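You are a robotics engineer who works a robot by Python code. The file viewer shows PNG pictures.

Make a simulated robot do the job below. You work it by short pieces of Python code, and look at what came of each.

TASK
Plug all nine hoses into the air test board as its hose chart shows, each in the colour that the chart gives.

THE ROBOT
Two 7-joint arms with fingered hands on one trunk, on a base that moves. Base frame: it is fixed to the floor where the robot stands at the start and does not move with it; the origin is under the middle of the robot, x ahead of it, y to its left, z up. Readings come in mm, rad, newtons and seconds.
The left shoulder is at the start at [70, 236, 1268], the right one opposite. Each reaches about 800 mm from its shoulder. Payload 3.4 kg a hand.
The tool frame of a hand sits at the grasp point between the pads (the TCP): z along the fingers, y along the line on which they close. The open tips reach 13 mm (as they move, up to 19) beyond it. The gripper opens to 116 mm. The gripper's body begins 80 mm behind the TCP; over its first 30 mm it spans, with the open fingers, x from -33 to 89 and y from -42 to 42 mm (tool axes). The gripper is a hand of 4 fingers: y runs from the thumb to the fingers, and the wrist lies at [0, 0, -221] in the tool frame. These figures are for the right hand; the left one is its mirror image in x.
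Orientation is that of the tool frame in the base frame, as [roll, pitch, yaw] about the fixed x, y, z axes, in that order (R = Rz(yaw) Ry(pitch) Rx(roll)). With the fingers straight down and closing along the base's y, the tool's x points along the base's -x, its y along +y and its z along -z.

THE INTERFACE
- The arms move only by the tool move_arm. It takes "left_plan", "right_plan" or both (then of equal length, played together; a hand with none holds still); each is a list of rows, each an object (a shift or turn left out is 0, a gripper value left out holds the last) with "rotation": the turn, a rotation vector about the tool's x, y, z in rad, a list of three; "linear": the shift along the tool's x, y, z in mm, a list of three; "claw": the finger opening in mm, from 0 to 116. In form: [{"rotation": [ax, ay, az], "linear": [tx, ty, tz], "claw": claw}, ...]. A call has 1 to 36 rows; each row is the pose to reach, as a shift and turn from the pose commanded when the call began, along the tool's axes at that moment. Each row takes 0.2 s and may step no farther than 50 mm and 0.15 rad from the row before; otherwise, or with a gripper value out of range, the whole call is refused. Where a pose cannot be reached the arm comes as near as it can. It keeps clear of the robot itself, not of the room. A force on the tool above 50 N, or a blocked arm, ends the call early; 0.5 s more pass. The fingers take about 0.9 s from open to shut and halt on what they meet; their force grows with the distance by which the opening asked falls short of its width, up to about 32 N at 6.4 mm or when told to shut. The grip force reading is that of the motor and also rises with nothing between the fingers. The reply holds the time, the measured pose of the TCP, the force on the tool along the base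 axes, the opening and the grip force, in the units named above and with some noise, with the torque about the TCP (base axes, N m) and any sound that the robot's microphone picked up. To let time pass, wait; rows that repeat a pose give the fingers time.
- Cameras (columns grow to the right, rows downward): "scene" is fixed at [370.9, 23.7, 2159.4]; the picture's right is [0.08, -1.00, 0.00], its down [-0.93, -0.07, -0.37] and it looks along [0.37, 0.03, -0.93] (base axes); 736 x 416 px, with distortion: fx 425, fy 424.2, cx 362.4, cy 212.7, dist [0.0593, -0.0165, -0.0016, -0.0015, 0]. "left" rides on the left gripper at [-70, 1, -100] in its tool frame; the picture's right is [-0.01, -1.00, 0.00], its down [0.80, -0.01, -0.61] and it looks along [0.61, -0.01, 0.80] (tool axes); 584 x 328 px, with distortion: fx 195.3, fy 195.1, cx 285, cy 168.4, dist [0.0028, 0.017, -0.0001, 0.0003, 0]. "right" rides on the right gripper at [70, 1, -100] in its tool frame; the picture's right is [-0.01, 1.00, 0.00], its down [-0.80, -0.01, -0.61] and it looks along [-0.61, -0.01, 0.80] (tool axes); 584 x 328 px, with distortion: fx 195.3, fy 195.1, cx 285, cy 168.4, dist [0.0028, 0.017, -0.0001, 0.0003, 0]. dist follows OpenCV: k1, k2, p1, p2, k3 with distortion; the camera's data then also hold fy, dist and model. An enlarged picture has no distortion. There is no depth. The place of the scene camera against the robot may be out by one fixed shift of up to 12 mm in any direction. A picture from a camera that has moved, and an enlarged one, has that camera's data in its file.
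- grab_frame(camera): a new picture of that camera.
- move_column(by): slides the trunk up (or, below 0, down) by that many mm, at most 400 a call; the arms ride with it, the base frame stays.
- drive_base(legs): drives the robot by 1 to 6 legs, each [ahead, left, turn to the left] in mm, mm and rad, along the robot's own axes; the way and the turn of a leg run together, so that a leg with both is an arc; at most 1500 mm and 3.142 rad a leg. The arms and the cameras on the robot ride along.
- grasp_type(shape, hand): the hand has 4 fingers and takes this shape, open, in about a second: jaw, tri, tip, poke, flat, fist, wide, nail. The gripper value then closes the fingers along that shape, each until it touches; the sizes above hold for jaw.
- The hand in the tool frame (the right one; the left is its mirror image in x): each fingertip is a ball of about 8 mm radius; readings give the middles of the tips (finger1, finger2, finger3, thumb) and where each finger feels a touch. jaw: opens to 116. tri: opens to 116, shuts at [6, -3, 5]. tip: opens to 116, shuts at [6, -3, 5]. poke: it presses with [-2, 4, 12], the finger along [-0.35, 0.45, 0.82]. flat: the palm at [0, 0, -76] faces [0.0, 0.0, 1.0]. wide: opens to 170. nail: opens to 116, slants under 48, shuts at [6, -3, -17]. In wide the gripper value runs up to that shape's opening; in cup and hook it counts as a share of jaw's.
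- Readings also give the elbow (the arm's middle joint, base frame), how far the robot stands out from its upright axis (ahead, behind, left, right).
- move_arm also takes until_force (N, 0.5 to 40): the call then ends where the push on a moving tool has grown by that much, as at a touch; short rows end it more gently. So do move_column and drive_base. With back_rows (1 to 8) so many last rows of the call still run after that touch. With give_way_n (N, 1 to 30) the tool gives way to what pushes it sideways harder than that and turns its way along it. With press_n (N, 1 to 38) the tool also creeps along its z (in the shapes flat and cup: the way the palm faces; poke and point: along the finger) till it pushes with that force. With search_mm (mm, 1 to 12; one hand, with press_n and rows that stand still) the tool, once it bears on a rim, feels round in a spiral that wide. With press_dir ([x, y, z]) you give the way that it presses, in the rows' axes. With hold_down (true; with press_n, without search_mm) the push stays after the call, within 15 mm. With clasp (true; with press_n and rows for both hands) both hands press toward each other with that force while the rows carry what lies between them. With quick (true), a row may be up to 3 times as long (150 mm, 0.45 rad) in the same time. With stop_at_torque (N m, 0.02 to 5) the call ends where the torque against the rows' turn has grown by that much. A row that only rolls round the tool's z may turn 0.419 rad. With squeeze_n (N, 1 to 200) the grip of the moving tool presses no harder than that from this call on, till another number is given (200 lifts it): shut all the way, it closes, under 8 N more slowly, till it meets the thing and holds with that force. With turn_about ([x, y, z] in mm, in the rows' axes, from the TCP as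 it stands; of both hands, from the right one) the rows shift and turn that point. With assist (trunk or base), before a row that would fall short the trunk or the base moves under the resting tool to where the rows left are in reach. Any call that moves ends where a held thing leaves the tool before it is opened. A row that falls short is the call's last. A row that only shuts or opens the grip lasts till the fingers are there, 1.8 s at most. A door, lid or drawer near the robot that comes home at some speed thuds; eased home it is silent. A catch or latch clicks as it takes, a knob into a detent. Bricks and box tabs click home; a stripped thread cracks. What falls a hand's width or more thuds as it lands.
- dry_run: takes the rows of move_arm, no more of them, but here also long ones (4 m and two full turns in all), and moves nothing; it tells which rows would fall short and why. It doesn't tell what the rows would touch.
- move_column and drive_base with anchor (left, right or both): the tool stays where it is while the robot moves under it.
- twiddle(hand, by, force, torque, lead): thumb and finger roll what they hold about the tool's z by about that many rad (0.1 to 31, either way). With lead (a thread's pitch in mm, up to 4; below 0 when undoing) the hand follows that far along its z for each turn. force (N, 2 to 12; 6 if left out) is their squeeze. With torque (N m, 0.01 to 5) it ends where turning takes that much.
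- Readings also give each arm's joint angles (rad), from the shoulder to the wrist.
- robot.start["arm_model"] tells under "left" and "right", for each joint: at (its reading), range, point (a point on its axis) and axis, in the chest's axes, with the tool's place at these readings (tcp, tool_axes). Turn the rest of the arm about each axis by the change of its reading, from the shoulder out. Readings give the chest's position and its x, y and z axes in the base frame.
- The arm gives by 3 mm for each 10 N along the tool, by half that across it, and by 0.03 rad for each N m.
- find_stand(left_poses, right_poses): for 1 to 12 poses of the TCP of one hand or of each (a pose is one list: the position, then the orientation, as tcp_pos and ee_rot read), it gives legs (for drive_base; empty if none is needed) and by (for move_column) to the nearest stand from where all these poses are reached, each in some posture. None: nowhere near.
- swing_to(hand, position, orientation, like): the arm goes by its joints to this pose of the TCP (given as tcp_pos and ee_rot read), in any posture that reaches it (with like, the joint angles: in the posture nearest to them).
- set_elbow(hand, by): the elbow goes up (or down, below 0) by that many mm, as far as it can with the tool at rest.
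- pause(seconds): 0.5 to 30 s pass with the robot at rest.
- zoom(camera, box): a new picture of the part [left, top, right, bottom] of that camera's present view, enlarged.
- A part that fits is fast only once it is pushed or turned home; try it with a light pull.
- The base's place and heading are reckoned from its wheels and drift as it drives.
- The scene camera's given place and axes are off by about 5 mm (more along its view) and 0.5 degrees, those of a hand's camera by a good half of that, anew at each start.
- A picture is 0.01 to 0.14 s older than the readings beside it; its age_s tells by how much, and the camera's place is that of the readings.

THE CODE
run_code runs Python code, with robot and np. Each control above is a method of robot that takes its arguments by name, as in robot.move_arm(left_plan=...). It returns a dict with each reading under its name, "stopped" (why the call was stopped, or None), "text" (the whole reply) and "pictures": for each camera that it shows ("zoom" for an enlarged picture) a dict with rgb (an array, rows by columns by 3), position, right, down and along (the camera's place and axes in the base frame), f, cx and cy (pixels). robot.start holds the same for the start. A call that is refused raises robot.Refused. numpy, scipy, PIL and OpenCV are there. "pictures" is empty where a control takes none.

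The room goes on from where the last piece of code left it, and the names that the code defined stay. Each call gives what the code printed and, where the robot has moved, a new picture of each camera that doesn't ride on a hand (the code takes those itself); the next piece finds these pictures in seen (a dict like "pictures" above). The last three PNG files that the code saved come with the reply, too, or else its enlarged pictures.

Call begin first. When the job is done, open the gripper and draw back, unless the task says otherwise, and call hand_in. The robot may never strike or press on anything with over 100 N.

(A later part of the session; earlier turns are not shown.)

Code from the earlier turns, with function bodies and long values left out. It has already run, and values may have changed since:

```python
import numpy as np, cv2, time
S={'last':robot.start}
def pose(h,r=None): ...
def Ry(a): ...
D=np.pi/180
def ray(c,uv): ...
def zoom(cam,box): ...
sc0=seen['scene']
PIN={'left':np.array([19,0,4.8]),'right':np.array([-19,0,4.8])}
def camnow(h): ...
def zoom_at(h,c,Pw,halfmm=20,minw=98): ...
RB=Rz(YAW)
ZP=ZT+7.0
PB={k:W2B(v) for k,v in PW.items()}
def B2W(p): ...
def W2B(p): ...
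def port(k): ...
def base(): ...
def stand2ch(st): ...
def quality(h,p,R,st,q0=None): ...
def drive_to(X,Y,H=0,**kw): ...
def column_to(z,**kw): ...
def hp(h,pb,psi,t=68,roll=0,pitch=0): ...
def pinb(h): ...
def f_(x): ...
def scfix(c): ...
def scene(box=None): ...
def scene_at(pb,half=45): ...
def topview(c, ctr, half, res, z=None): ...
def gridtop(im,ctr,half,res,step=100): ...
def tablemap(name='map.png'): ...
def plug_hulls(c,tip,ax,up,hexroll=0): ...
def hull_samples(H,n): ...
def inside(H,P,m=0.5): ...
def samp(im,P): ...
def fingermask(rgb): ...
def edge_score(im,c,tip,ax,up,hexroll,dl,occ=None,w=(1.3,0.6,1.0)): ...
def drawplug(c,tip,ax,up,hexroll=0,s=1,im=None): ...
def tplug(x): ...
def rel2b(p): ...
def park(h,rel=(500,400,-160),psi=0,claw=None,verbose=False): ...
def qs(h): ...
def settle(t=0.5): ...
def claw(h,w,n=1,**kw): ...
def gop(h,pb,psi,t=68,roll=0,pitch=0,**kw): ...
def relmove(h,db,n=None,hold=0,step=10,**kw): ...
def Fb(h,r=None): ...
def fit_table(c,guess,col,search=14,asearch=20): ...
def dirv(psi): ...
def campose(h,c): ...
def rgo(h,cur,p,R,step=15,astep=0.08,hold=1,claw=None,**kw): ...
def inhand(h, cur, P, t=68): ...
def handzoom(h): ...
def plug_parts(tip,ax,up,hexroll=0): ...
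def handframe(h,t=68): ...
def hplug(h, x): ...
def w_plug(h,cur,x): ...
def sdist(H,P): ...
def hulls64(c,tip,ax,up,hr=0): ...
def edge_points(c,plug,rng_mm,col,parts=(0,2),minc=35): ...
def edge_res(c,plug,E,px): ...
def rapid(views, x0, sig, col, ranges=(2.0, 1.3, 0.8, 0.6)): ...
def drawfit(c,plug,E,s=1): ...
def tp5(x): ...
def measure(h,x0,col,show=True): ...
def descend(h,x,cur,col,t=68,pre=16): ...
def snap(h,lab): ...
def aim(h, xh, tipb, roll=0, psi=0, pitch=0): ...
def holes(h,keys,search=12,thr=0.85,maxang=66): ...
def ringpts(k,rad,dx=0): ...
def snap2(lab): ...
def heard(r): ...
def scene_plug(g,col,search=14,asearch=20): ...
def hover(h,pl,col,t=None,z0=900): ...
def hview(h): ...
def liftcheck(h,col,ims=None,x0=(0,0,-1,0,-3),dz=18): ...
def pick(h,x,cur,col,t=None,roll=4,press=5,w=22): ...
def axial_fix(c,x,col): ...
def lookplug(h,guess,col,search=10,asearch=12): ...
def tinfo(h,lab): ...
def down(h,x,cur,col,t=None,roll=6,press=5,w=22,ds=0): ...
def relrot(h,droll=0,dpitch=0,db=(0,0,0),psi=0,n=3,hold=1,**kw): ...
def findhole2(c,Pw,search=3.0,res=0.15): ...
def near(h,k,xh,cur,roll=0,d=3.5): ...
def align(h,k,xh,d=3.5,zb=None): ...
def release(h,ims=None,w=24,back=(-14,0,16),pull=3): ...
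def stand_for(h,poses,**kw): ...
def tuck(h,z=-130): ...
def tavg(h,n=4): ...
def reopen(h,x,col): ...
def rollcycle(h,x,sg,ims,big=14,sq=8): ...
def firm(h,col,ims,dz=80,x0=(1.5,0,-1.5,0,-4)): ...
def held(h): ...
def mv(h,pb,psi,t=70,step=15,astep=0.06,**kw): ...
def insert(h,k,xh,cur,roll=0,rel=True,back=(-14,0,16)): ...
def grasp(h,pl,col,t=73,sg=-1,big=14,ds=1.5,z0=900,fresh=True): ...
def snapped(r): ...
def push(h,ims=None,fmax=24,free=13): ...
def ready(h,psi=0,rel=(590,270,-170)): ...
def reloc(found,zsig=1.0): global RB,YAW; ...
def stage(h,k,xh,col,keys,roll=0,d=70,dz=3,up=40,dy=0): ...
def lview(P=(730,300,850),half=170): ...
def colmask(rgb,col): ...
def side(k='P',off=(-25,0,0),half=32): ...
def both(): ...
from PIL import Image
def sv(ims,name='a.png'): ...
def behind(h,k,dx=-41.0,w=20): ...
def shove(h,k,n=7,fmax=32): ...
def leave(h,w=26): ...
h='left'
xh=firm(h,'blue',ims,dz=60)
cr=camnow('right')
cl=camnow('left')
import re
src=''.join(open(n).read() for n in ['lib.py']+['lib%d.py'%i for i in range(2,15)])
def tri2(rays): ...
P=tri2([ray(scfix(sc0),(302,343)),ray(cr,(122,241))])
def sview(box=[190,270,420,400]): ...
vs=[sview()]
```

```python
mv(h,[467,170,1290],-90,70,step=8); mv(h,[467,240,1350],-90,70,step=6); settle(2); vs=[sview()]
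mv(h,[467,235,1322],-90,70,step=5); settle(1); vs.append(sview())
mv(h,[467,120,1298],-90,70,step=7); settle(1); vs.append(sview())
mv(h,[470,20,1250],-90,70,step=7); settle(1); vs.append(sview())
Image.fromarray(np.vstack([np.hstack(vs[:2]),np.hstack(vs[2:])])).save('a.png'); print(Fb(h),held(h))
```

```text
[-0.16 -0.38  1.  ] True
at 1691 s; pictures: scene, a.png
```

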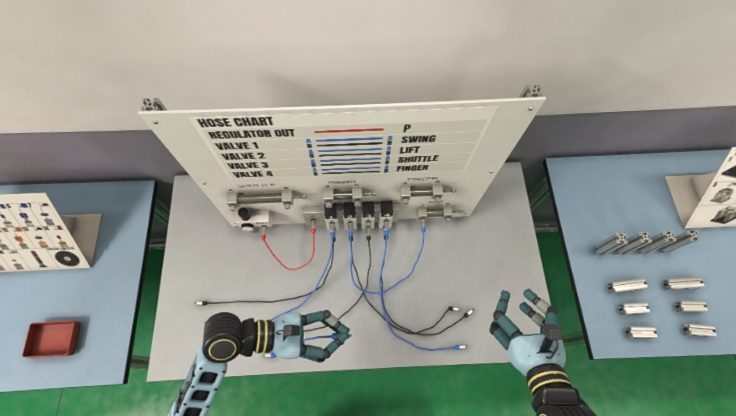

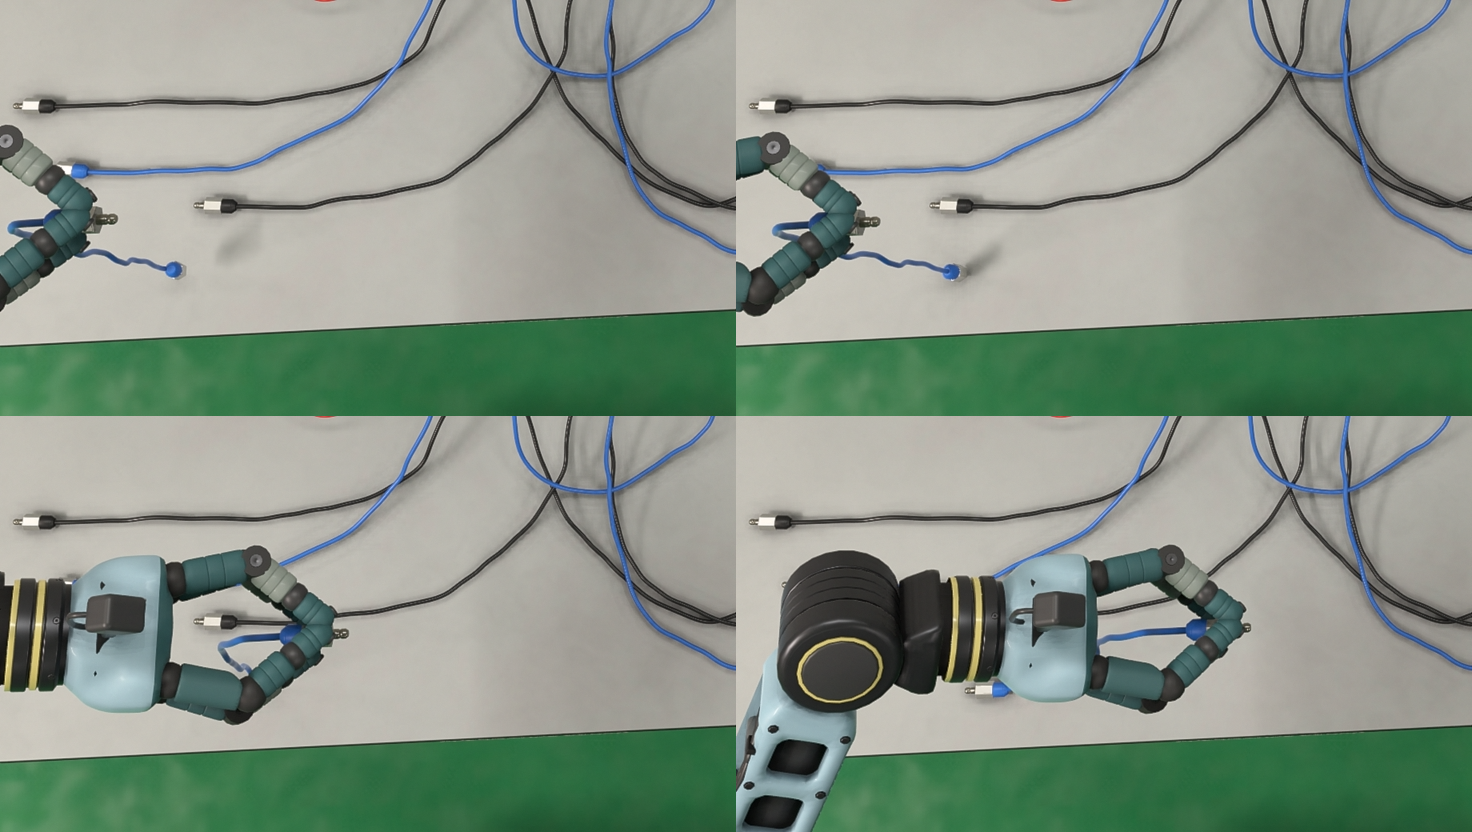

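```python
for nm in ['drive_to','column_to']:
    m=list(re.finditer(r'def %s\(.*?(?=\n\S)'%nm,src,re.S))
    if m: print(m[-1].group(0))
drive_to(22,24); column_to(1366); drive_to(22,-26); column_to(1310); print(pinb(h),Fb(h),held(h))
vs=[sview()]
mv(h,[560,-70,1060],-50,70,step=10,astep=0.05); print(pinb(h),Fb(h),held(h),base())
vs.append(sview()); sv(vs)
```

```text
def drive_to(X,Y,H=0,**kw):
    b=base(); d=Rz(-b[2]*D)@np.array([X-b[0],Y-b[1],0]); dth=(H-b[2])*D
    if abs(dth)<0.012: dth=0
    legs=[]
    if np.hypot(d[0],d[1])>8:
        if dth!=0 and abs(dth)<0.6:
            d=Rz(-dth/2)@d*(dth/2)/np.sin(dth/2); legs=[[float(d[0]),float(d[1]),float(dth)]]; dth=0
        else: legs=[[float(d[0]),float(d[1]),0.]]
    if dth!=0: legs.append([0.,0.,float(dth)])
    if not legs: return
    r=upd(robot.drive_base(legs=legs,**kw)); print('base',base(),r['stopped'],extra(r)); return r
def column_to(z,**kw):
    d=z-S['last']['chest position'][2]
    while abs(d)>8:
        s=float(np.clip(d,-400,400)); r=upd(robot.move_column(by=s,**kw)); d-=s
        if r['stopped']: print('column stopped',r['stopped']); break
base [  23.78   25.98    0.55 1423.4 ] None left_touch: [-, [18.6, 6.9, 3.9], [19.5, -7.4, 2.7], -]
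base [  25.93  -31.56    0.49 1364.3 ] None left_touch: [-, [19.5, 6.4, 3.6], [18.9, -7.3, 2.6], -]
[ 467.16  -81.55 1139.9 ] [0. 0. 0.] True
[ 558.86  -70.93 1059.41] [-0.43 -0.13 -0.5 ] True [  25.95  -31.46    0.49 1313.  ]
at 1701 s; pictures: scene, a.png
```

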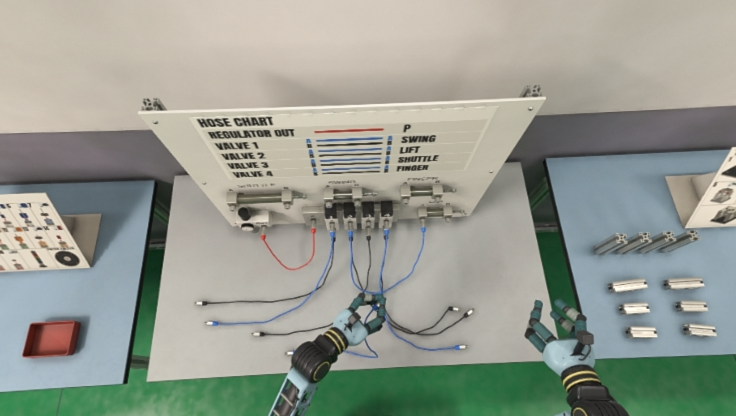

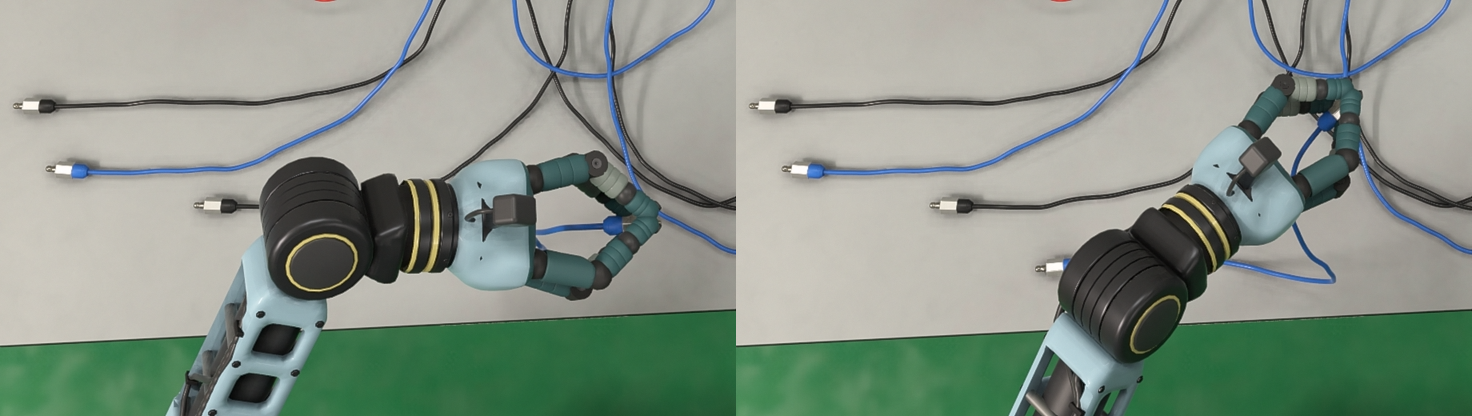

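```python
column_to(1260); 
mv(h,[650,-60,1010],-40,70,step=10,astep=0.05)
drive_to(125,-240,anchor='left'); print(pinb(h),Fb(h),held(h))
column_to(1175,anchor='left'); print(pinb(h),Fb(h),held(h),base()); qs(h)
mv(h,[700,-60,975],-15,70,step=10,astep=0.05)
xh,cur,im,good,fd=stage(h,'3A',xh,'blue',['3A','LiB','SwB','SwA','FiA'],roll=0)
print(xh,list(fd.keys()),Fb(h)); sv([im,camnow(h)['rgb']])
```

```text
base [ 125.99 -244.75    0.32 1257.8 ] None left_touch: [-, [19.0, 6.9, 3.7], [19.0, -6.8, 2.7], -]
[ 650.84  -64.35 1010.4 ] [ 0.07  0.39 -0.2 ] True
[ 650.85  -64.94 1012.4 ] [ 0.3  -0.66 -0.2 ] True [ 125.99 -244.75    0.32 1175.5 ]
   q [0.099, 0.531, 0.042, 2.192, 1.079, -1.045, 1.223] elbow [239.05 134.2  941.7 ] pin [ 650.85  -64.94 1012.4 ]
   q [0.082, -0.038, -0.185, 1.918, -0.267, -0.773, 1.805] elbow [241.88 -20.07 903.9 ] pin [735.   -69.03 915.86]
reloc ['3A', 'LiB'] [ 0.7   1.47 -1.28  0.14] rms 0.03 org [-8.97 -9.89 -0.98] yaw 9.62
in hand [ 1.69  0.5  -2.17 -0.39  5.74] [(24, 33)] 0.048 [0.24 0.04 0.52 0.15 0.79]
good
[ 1.69  0.5  -2.17 -0.39  5.74] ['3A', 'LiB'] [-0.56  0.3   0.1 ]
at 1720 s; pictures: scene, a.png
```

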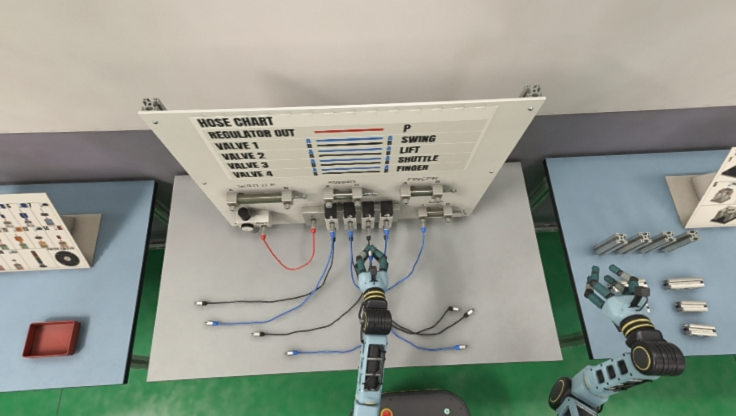

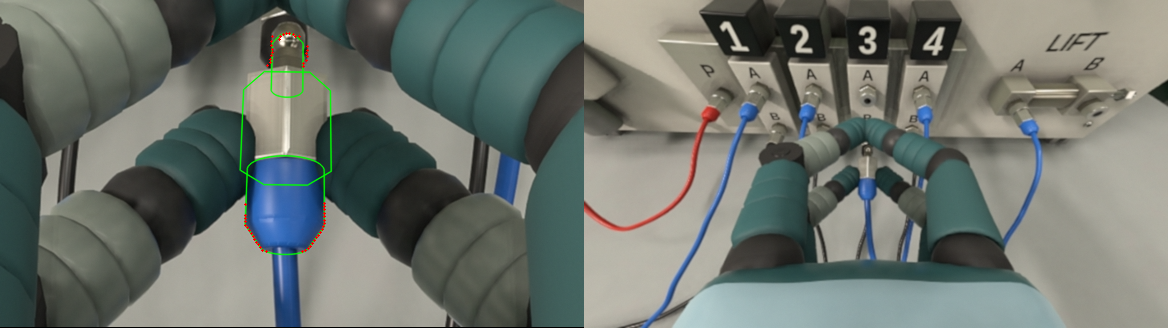

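```python
r=relmove(h,[-25,22,10],step=8,hold=2); settle()
xs=[]
for i in range(2):
    x2,im,info=measure(h,xh,'blue'); xs.append(x2)
x3,im3,info=measure(h,np.array([1.45,0.22,-0.85,-0.57,0]),'blue')
print(tavg(h,3)); sv([im,im3])
```

```text
in hand [ 1.74  0.45 -2.31 -0.63  6.14] [(24, 33)] 0.041 [0.25 0.03 0.54 0.11 0.82]
in hand [ 1.7   0.45 -2.23 -0.62  6.01] [(24, 35)] 0.042 [0.23 0.03 0.49 0.11 0.74]
in hand [ 1.7   0.45 -2.23 -0.63  6.01] [(24, 34)] 0.043 [0.23 0.03 0.51 0.11 0.77]
[18.73 19.1  14.6   3.6 ]
at 1724 s; pictures: scene, a.png
```

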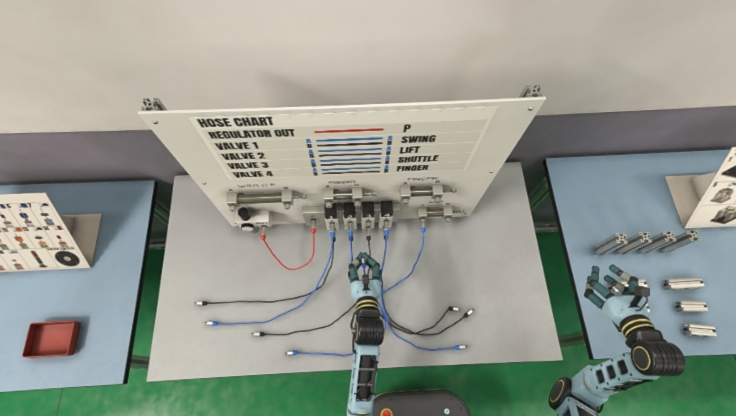

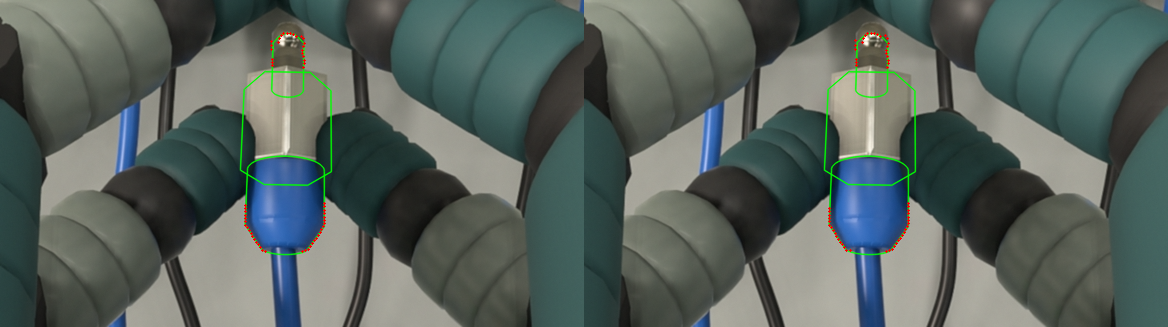

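```python
ims=[]
for p0 in (15,25):
    x3,im3,info=measure(h,np.array([1.45,0.3,-0.85,-0.57,p0]),'blue'); ims.append(im3[:,140:444])
ims.append(hview(h))
cr=camnow('right'); z=zoom_at('right',cr,B2W(pinb(h)),halfmm=35)
if z is not None: ims.append(z['rgb'])
sv(ims)
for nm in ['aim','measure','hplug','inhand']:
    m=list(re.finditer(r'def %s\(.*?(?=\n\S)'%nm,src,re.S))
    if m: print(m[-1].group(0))
```

```text
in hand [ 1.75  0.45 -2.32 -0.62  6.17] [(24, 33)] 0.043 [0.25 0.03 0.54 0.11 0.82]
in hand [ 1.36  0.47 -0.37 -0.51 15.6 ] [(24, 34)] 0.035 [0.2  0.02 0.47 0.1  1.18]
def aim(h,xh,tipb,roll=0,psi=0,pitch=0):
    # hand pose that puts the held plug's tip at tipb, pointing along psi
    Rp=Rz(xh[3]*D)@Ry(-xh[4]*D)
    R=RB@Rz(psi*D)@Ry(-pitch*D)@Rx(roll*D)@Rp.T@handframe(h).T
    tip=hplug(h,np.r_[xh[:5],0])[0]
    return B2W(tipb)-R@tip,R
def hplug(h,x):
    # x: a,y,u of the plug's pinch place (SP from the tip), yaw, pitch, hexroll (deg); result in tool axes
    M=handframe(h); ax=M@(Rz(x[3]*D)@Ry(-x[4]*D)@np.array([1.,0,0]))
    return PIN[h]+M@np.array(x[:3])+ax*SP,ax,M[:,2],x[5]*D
at 1724 s; pictures: a.png
```

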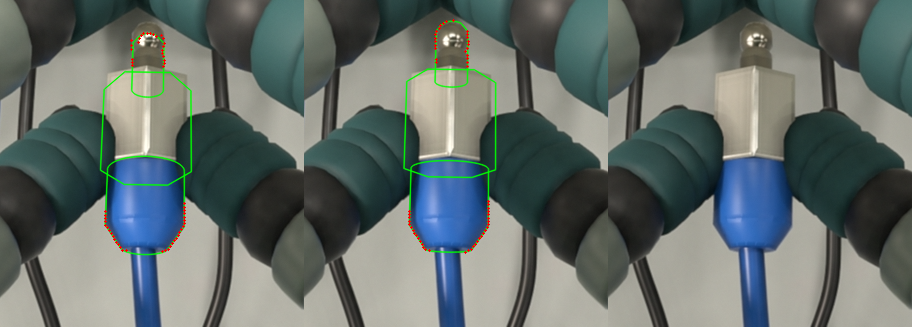

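```python
ready('right',40)
r=claw('right',90,squeeze_n=200)
mv('right',[740,-290,935],85,80,step=15); settle()
cr=camnow('right'); z=zoom_at('right',cr,B2W(pinb(h)),halfmm=35); print(pinb(h))
cur=campose(h,camnow(h))
imz=drawplug(z,*w_plug(h,cur,np.r_[x3,30]))
sv([cr['rgb'],imz])
```

```text
[709.9  -47.62 927.74]
at 1732 s; pictures: scene, a.png
```

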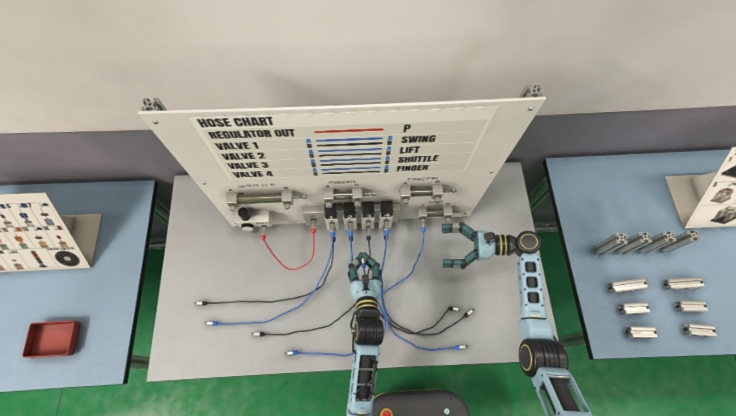

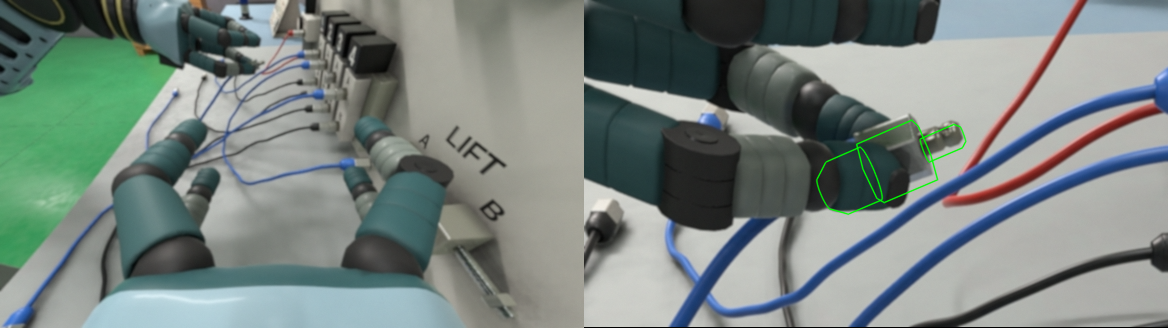

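```python
xh=x3.copy(); k='3A'
cur=campose(h,camnow(h))
r=rgo(h,cur,*aim(h,xh,PB[k]+[-40,0,3],0,pitch=13),step=6,hold=2,until_force=4); settle()
cur=campose(h,camnow(h))
r=rgo(h,cur,*aim(h,xh,PB[k]+[-14,0,0],0,pitch=13),step=6,hold=0,until_force=4); print(r['stopped'])
r=relmove(h,[10.5,0,0],step=2,hold=2,until_force=3); print(r['stopped'])
im=align(h,k,xh,3.5,zb=0)
def rside(k,off=(-12,0,0),half=24,hh='right'):
    c=camnow(hh); return zoom_at(hh,c,B2W(PB[k]+off),halfmm=half)
sv([im,rside(k)['rgb']])
```

```text
None
None
hole score 0.27 offset [-0.86  0.58 -0.6 ]  by readings [-2.66 -0.19 -2.26]
at 1740 s; pictures: scene, a.png
```

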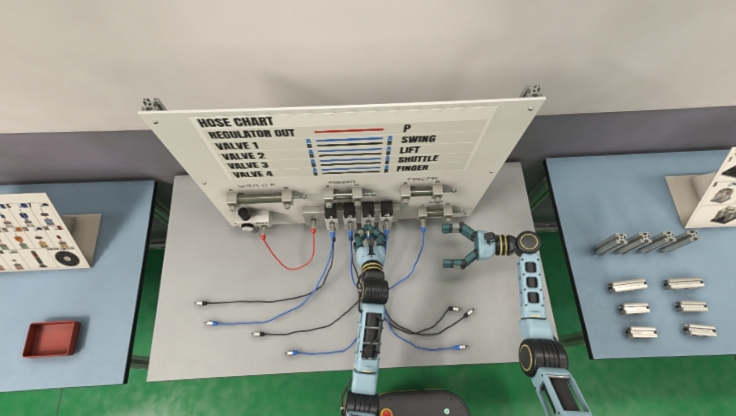

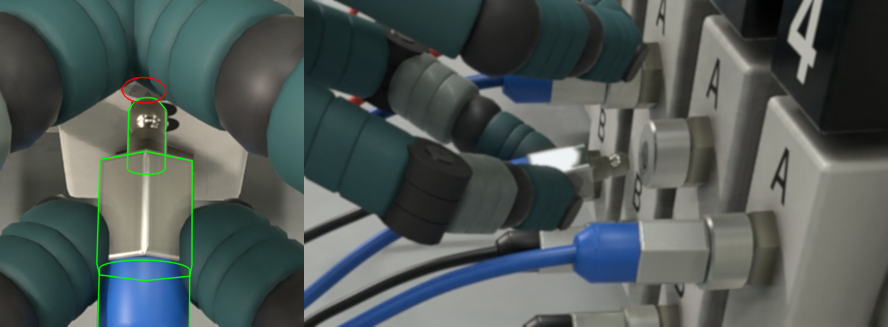

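```python
r=relmove(h,[0,0,1.5],hold=2); ims=[rside(k)['rgb'][:,100:484]]
p0=pinb(h)
r=relmove(h,[7.5,0,0],step=0.6,until_force=2.5); print(r['stopped'],pinb(h)-p0,Fb(h))
ims+=[rside(k)['rgb'][:,100:484],hview(h)]; sv(ims)
```

```text
stopped in row 13 (left hand): the force on the tool changed by as much as was asked; the commanded pose now lies on the row's line, as far along as the tool got [ 7.63 -1.19  0.1 ] [-0.68 -1.   -1.3 ]
at 1744 s; pictures: scene, a.png
```

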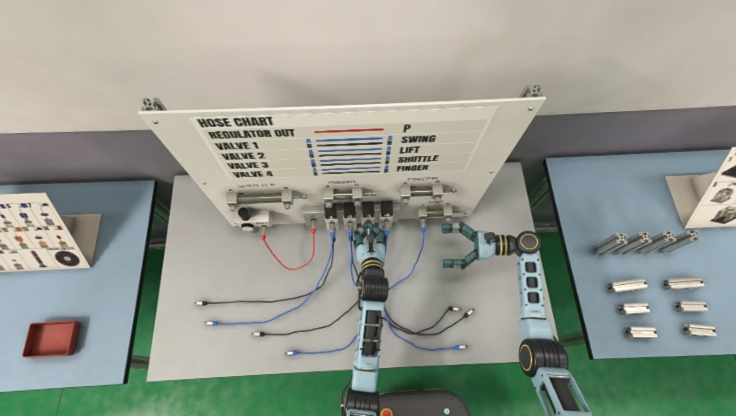

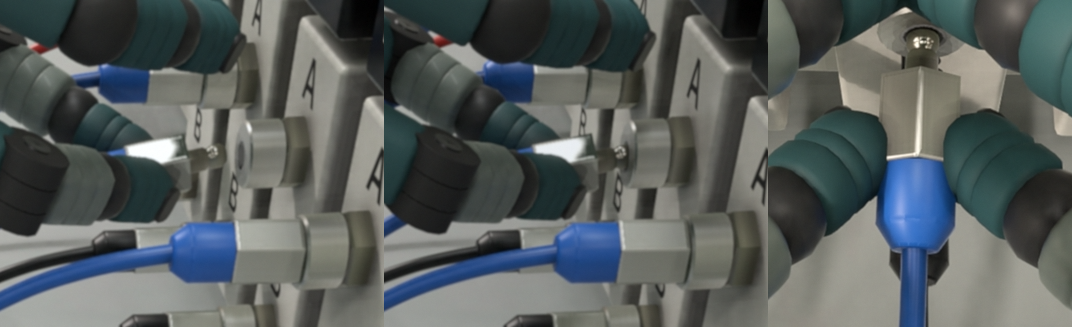

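```python
ims=[]
for i in range(3):
    r=relmove(h,[1.2,0.2,1.7],n=3,hold=2); print(pinb(h)-PB[k],Fb(h),heard(r))
    ims.append(rside(k)['rgb'][:,100:484])
    if abs(Fb(h)[2])>7: break
ims.append(hview(h)); sv(ims)
```

```text
[-20.45   0.79  -2.53] [-2.88 -2.05 -1.8 ] []
[-19.75   0.97  -1.32] [-4.02 -1.55 -2.2 ] []
[-18.83   0.51  -0.72] [-4.43 -2.19 -2.3 ] []
at 1748 s; pictures: scene, a.png
```

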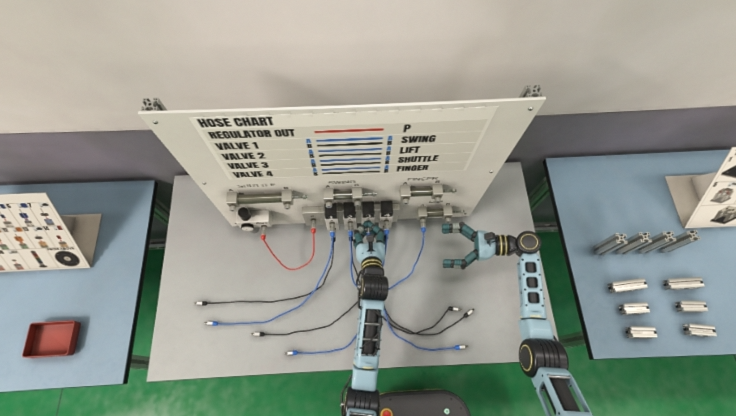

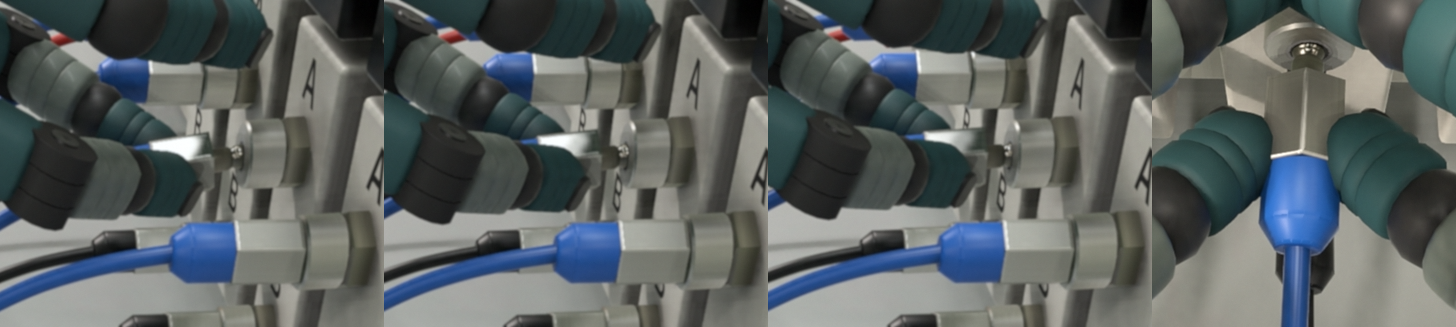

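```python
r=relmove(h,[-0.8,-1.3,-0.6],n=2,hold=2); print(pinb(h)-PB[k],Fb(h))
ims=[rside(k)['rgb'][:,100:484]]
x4,im4,info=measure(h,np.array([1.4,0.4,-0.5,-0.5,5]),'blue'); ims.append(im4[:,140:444])
p0=pinb(h)
r=relmove(h,[6,0,0],step=0.6,until_force=3); print(bool(r['stopped']),pinb(h)-PB[k],Fb(h))
ims+=[rside(k)['rgb'][:,100:484],hview(h)]; sv(ims)
```

```text
[-18.68   0.08  -0.82] [-3.24 -0.57 -2.1 ]
in hand [ 0.7   0.71  0.41  2.83 12.97] [(15, 28)] 0.091 [0.29 0.05 0.67 0.21 1.46]
True [-18.05   1.18   0.09] [-1.84 -0.09 -2.1 ]
at 1750 s; pictures: scene, a.png
```

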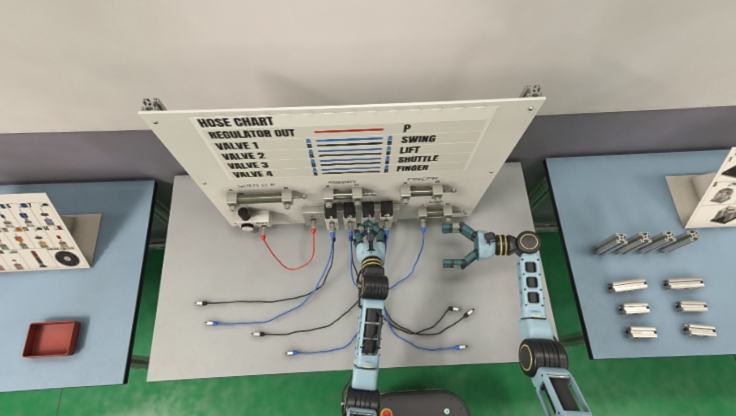

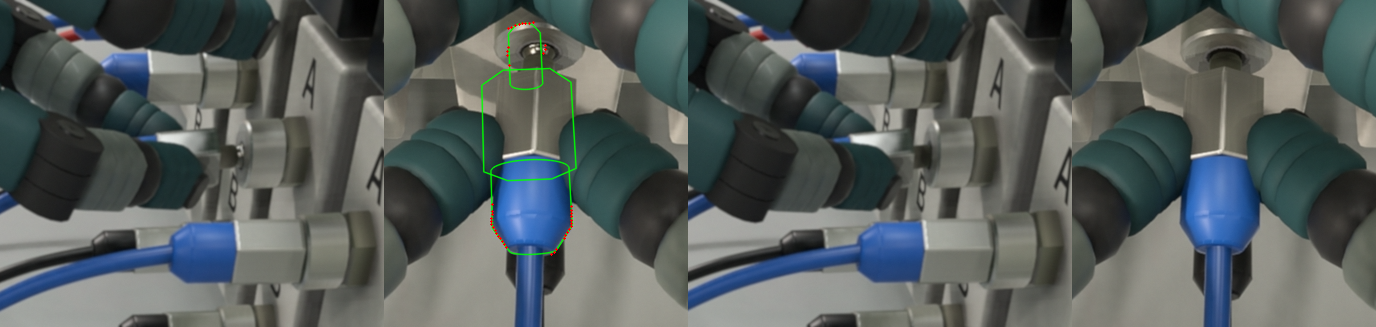

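```python
def pitch_about_pinch(h,deg,shift=(0,0,0),n=4):
    p,R=pose(h); pin=p+R@PIN[h]
    Rn=RB@Ry(-deg*D)@RB.T@R; pn=pin+RB@np.array(shift,float)-Rn@PIN[h]
    return rgo(h,(p,R),pn,Rn,step=0.7,astep=abs(deg)*D/n+1e-4,hold=2)
r=pitch_about_pinch(h,4,(1.0,0,0)); print(pinb(h)-PB[k],Fb(h))
ims=[rside(k)['rgb'][:,100:484]]
ok=False
for d,n in ((3,3),(3,2),(3,1),(3,1),(3,1),(3,1)):
    r=relmove(h,[d,0,0],n=n,hold=2); t=r.get(h+'_touch') or [None]*4; print('  push',pinb(h)-PB[k],Fb(h),t,heard(r))
    if snapped(r): ok=True; break
    if Fb(h)[0]<-22 or np.hypot(*Fb(h)[1:])>8 or r['stopped'] or (pinb(h)-PB[k])[0]>-8 or t[0] or t[3]: break
ims+=[rside(k)['rgb'][:,100:484],hview(h)]; print(ok)
if ok: release(h,ims)
sv(ims)
```

```text
[-16.15   0.64   0.76] [-3.96  0.57 -4.1 ]
  push [-16.07   0.4   -0.53] [-8.94  0.5  -3.9 ] [None, [19.4, 7.2, 3.4], [18.5, -7.5, 2.7], None] []
  push [-14.87  -0.71  -0.03] [-13.36   1.35  -2.6 ] [None, [18.7, 7.1, 3.2], [19.4, -6.8, 3.1], None] []
  push [-11.35   0.73   0.27] [-10.17   1.01  -2.4 ] [None, [18.5, 6.8, 3.3], [19.3, -7.3, 3.5], None] ['heard: snap']
True
pull test F [ 4.59  0.14 -1.2 ] moved [-0.2   0.03 -0.11] []
back [0.25 0.26 0.2 ] None []
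at 1761 s; pictures: scene, a.png
```

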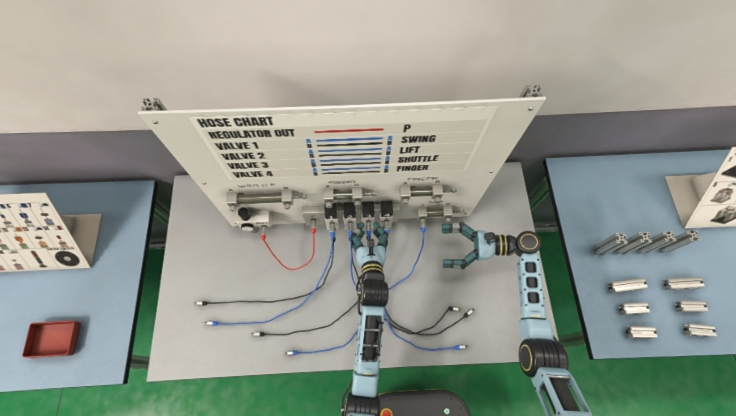

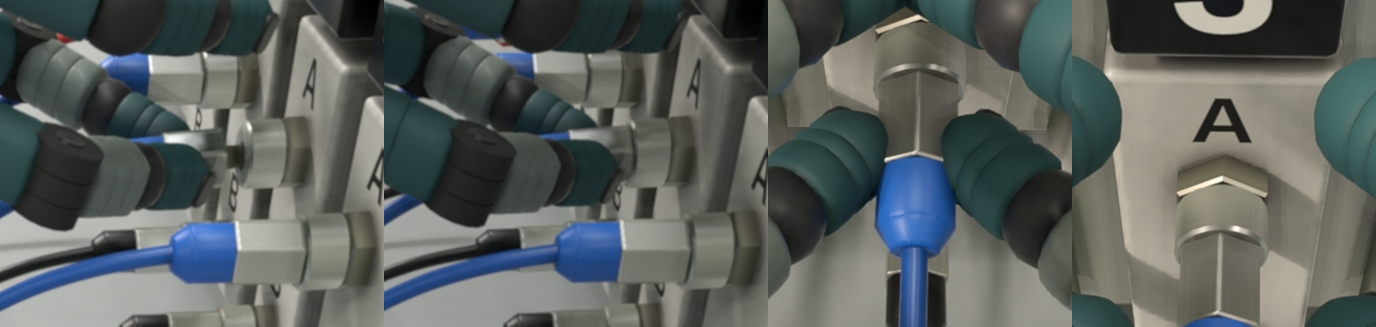

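```python
r=relmove(h,[-50,0,60],step=15,until_force=4); print(r['stopped'],heard(r))
r=relmove('right',[-30,-30,90],step=20); ready('right',30); tuck('right',-50)
park('left',(470,480,-50)); tablemap()
```

```text
None []
at 1773 s; pictures: scene, map.png
```

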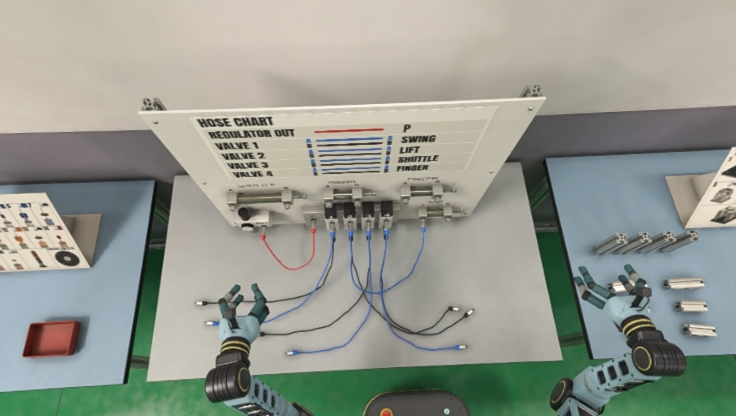

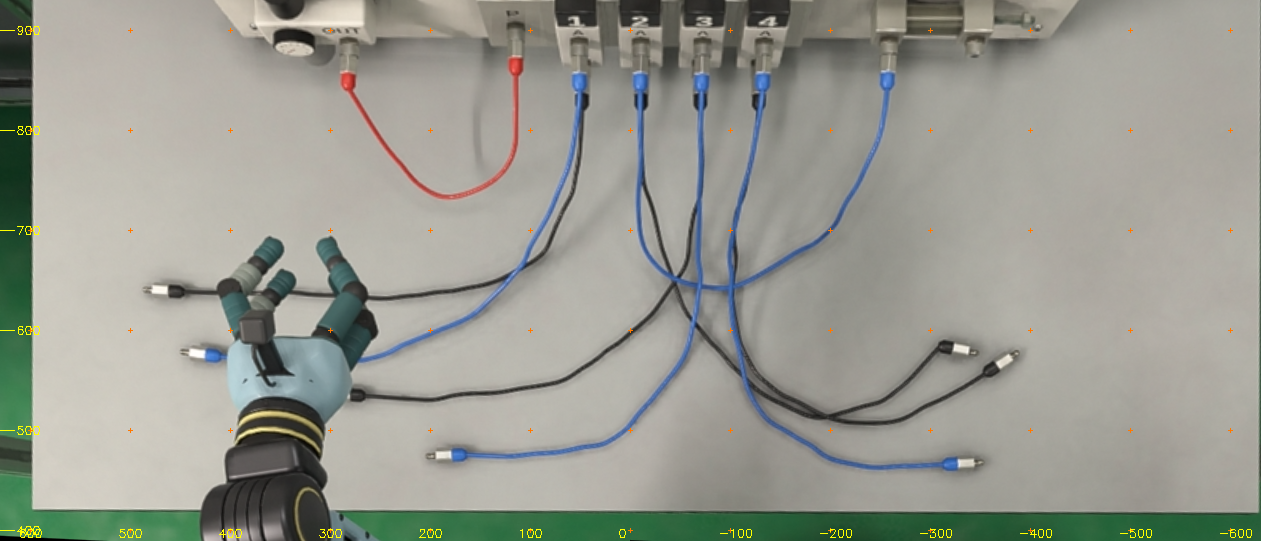

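```python
S['org'][2]=0.3
h='left'
pl,im0=scene_plug((581,-329,-100),'black'); sv([im0,zoom('scene',[320,250,443,320])['rgb']])
st=stand_for(h,[hp(h,np.r_[pl[:2],ZP],pl[2],73),hp(h,np.r_[pl[:2],ZP+120],pl[2],73)],Xs=(100,130,160,190),Ys=(-420,-380,-340,-300),Zs=(1140,1175))
st2=stand_for(h,[hp(h,PB['LiB']+[-90,0,40],0,70),hp(h,PB['LiB']+[-10,0,0],0,70)],Xs=(100,130,160,190),Ys=(-560,-520,-480,-440,-400),Zs=(1140,1175))
```

```text
scene plug [ 580.24 -326.81 -105.75] 0.55
stand [ 130 -300    0 1140] score 0.60
stand [ 100 -560    0 1140] score 0.60
at 1773 s; pictures: a.png
```

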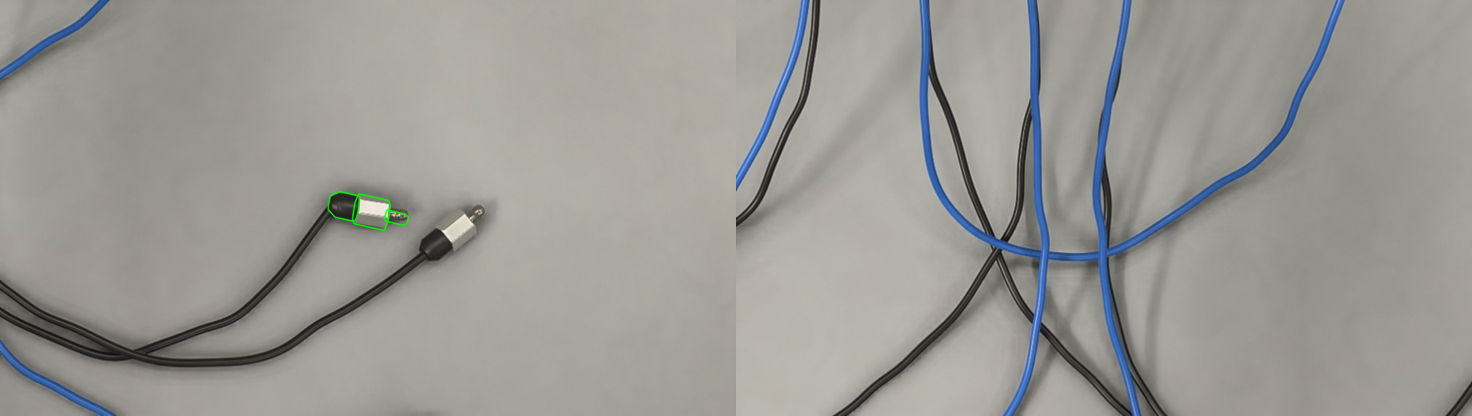

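```python
tuck('left',-90)
drive_to(130,-305); column_to(1140)
ready(h,-45)
x,ims=grasp(h,pl,'black',sg=-1,z0=930); sv(ims)
```

```text
base [ 128.43 -302.94    0.35 1174.4 ] None 
   q [0.466, 0.072, -0.216, 1.241, 1.445, -1.702, 0.079] elbow [341.5  -53.65 909.6 ] pin [ 589.08 -303.69  830.63]
look [ 581.82 -327.97 -101.33] 0.46
look2 [ 580.94 -327.43 -100.52] 0.45
down z=787.6 tips [[20.2, 16.3, 4.1], [19.1, -17.2, 4.4]] touch [[24.4, 17.9, 12.3], None] Fz 3.0 gf 0.0 gap 17.8
sq tips [[18.2, 13.3, 3.3], [19.5, -12.9, 4.1]] touch [[19.1, 7.6, 4.1], [21.0, -8.2, 4.2]] Fz 2.4 gf 7.8 gap 2.4
up tips [[18.4, 12.0, 4.1], [19.5, -12.9, 4.1]] touch [[18.5, 6.7, 4.0], [19.8, -7.9, 3.8]] Fz 0.8 gf 8.0 gap 2.4
tilt tips [[18.4, 12.0, 4.1], [19.5, -12.9, 4.1]] touch [[18.5, 6.6, 3.7], [20.0, -8.0, 3.9]] Fz -0.9 gf 7.5 gap 2.4
set tips [[18.4, 12.0, 4.1], [19.5, -12.9, 4.1]] touch [[18.3, 7.5, 4.3], [19.8, -9.4, 6.0]] Fz 5.5 gf 7.7 gap 2.4
0 tips [[18.4, 12.0, 4.1], [19.5, -12.9, 4.1]] touch [[17.6, 6.1, 4.0], [20.4, -8.9, 6.8]] Fz 6.3 gf 8.0 gap 2.4
1 tips [[18.4, 12.0, 4.1], [19.5, -12.9, 4.1]] touch [[18.2, 7.5, 4.1], [20.3, -9.6, 6.2]] Fz 8.2 gf 7.8 gap 2.4
2 tips [[18.4, 12.0, 4.1], [19.5, -12.9, 4.1]] touch [[17.7, 6.9, 3.6], [21.1, -10.0, 7.0]] Fz 12.9 gf 8.3 gap 2.4
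at 1805 s; pictures: scene, a.png
```

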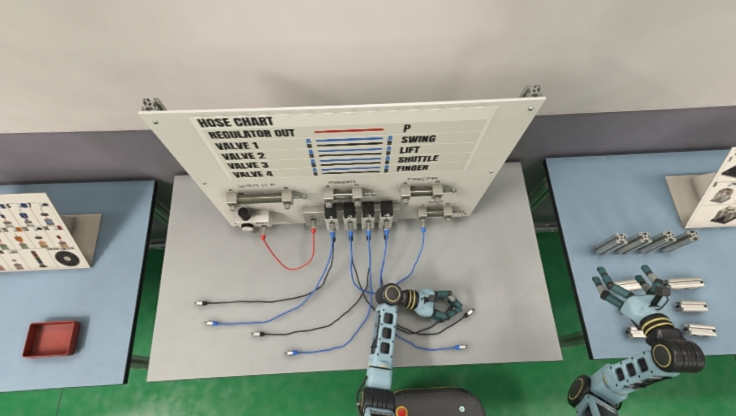

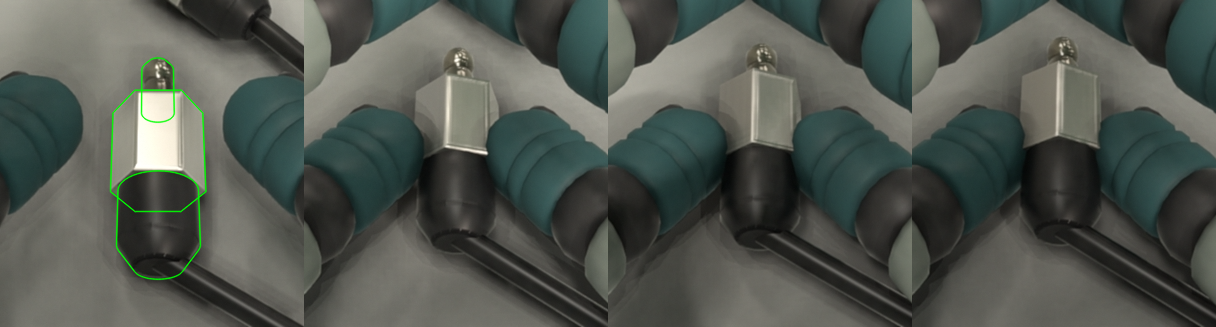

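```python
ims=[]; xh=firm(h,'black',ims,dz=70); print(xh)
if xh is not None:
    mv(h,[650,-320,900],-55,70,step=10,astep=0.05); print(Fb(h),held(h))
    drive_to(125,-490,anchor='left'); print(pinb(h),Fb(h),held(h))
    mv(h,[700,-320,925],-15,70,step=10,astep=0.05); print(Fb(h),held(h))
    xh,cur,im,good,fd=stage(h,'LiB',xh,'black',['LiB','FiB','FiA'],roll=0)
    print(xh,list(fd.keys()),Fb(h)); ims+=[im[:,140:444],camnow(h)['rgb']]
sv(ims)
```

```text
up14 tips [[18.4, 12.0, 4.1], [18.7, -12.1, 3.6]] touch [[18.4, 5.4, 3.7], [18.6, -7.7, 3.9]] Fz -0.7 gf 14.1 gap 2.6
touch [18.17 19.   13.2   3.77]
in hand [ 2.01 -0.24 -1.23 -0.49 -3.83] [(21, 28)] 0.036 [0.39 0.03 0.79 0.1  0.75]
[ 2.01 -0.24 -1.23 -0.49 -3.83]
[ 0.44 -0.38 -0.6 ] True
base [ 127.03 -497.85    0.69 1139.6 ] None left_touch: [-, [19.9, 6.6, 4.3], [19.2, -7.1, 3.9], -]
[ 650.14 -320.7   899.61] [-0.53 -0.11 -1.1 ] True
[ 0.71  0.59 -1.  ] True
   q [0.093, -0.138, -0.129, 1.92, -0.239, -0.775, 1.667] elbow [ 245.99 -297.51  874.6 ] pin [ 742.19 -320.51  892.55]
reloc ['LiB'] [ 1.54 -2.45 -0.28  0.  ] rms 0.00 org [ -7.04 -12.05   0.02] yaw 9.62
in hand [ 1.8  -0.19 -0.94 -0.52 -3.96] [(21, 31)] 0.023 [0.27 0.02 0.55 0.09 0.54]
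good
[ 1.8  -0.19 -0.94 -0.52 -3.96] ['LiB'] [ 0.08 -0.12  0.4 ]
at 1829 s; pictures: scene, a.png
```

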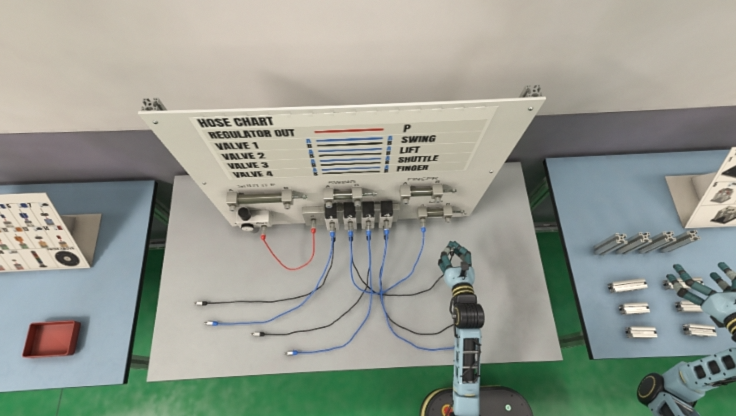

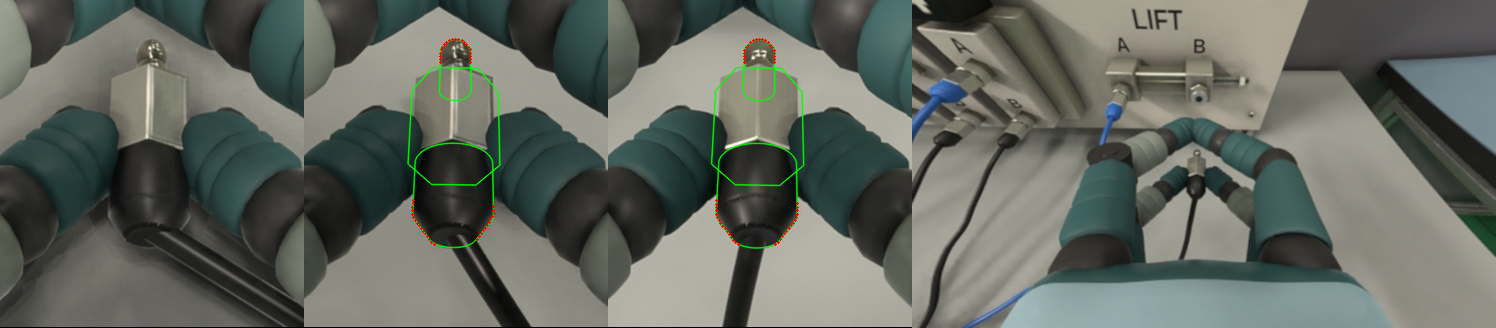

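```python
ok,ims=insert(h,'LiB',xh,cur,0); sv(ims)
```

```text
hole score 0.79 offset [-0.89 -1.05 -0.77]  by readings [-2.06  1.81 -1.44]
in [ 5.15 -0.25  0.7 ] [-0.47  1.4   0.6 ] True []
NO SNAP
at 1837 s; pictures: scene, a.png
```

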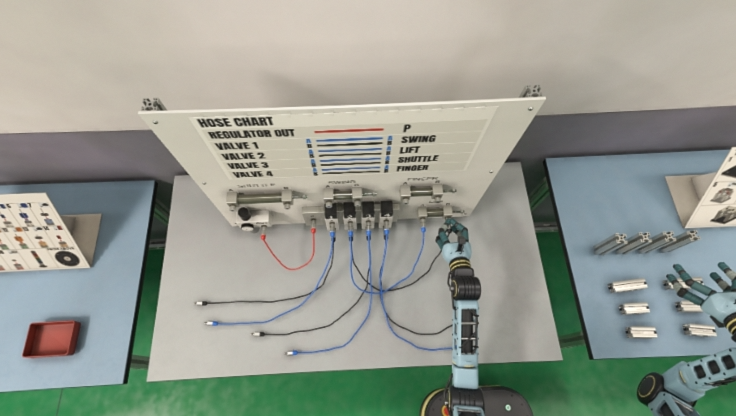

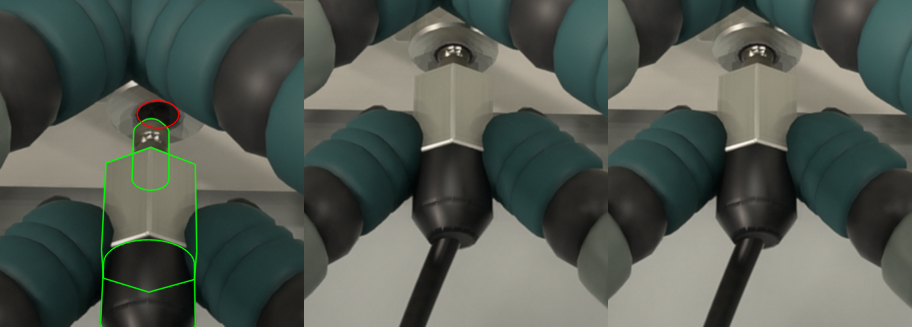

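```python
k='LiB'
def pushon(h,k,steps=((2,3),(2,2),(3,2),(3,1),(3,1),(3,1),(3,1)),fmax=21):
    for d,n in steps:
        r=relmove(h,[d,0,0],n=n,hold=2); t=r.get(h+'_touch') or [None]*4; print('  push',pinb(h)-PB[k],Fb(h),t,heard(r))
        if snapped(r): return True
        if Fb(h)[0]<-fmax or np.hypot(*Fb(h)[1:])>7 or r['stopped'] or (pinb(h)-PB[k])[0]>-7 or t[0] or t[3]: break
    return False
print(pinb(h)-PB[k])
ok=pushon(h,k,steps=((2,3),(2,2))); ims=[hview(h)]; sv(ims)
```

```text
[-21.29   0.76   0.6 ]
  push [-21.1    0.92   0.3 ] [-4.47  0.56  0.8 ] [None, [18.5, 7.2, 4.0], [18.5, -6.9, 3.1], None] []
  push [-18.95   1.77  -0.69] [-6.4  -0.03  2.2 ] [None, [19.1, 6.5, 4.7], [18.3, -7.4, 2.5], None] []
at 1839 s; pictures: scene, a.png
```

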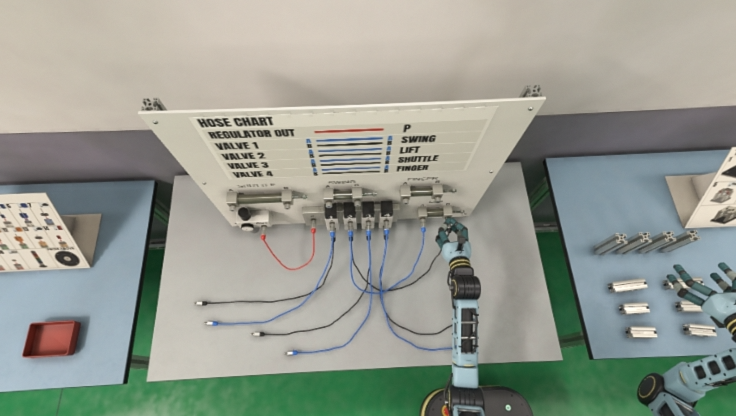

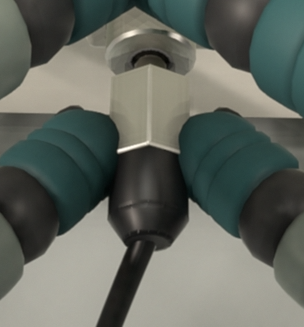

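```python
relmove(h,[0,0,0.6])
ok=pushon(h,k,steps=((3,2),(3,1),(3,1),(3,1),(3,1))); ims=[hview(h)]; print(ok)
if ok: release(h,ims)
sv(ims)
```

```text
push [-18.14   0.85   0.  ] [-10.5    0.26   0.7 ] [None, [19.1, 7.2, 3.3], [18.7, -7.5, 2.6], None] []
  push [-13.82   1.42  -0.1 ] [-10.55  -0.04  -0.4 ] [None, [19.0, 6.4, 4.0], [19.5, -7.1, 3.2], None] ['heard: snap']
True
pull test F [4.54 1.06 3.1 ] moved [0. 0. 0.] []
back [ 0.61 -0.   -1.2 ] None []
at 1848 s; pictures: scene, a.png
```

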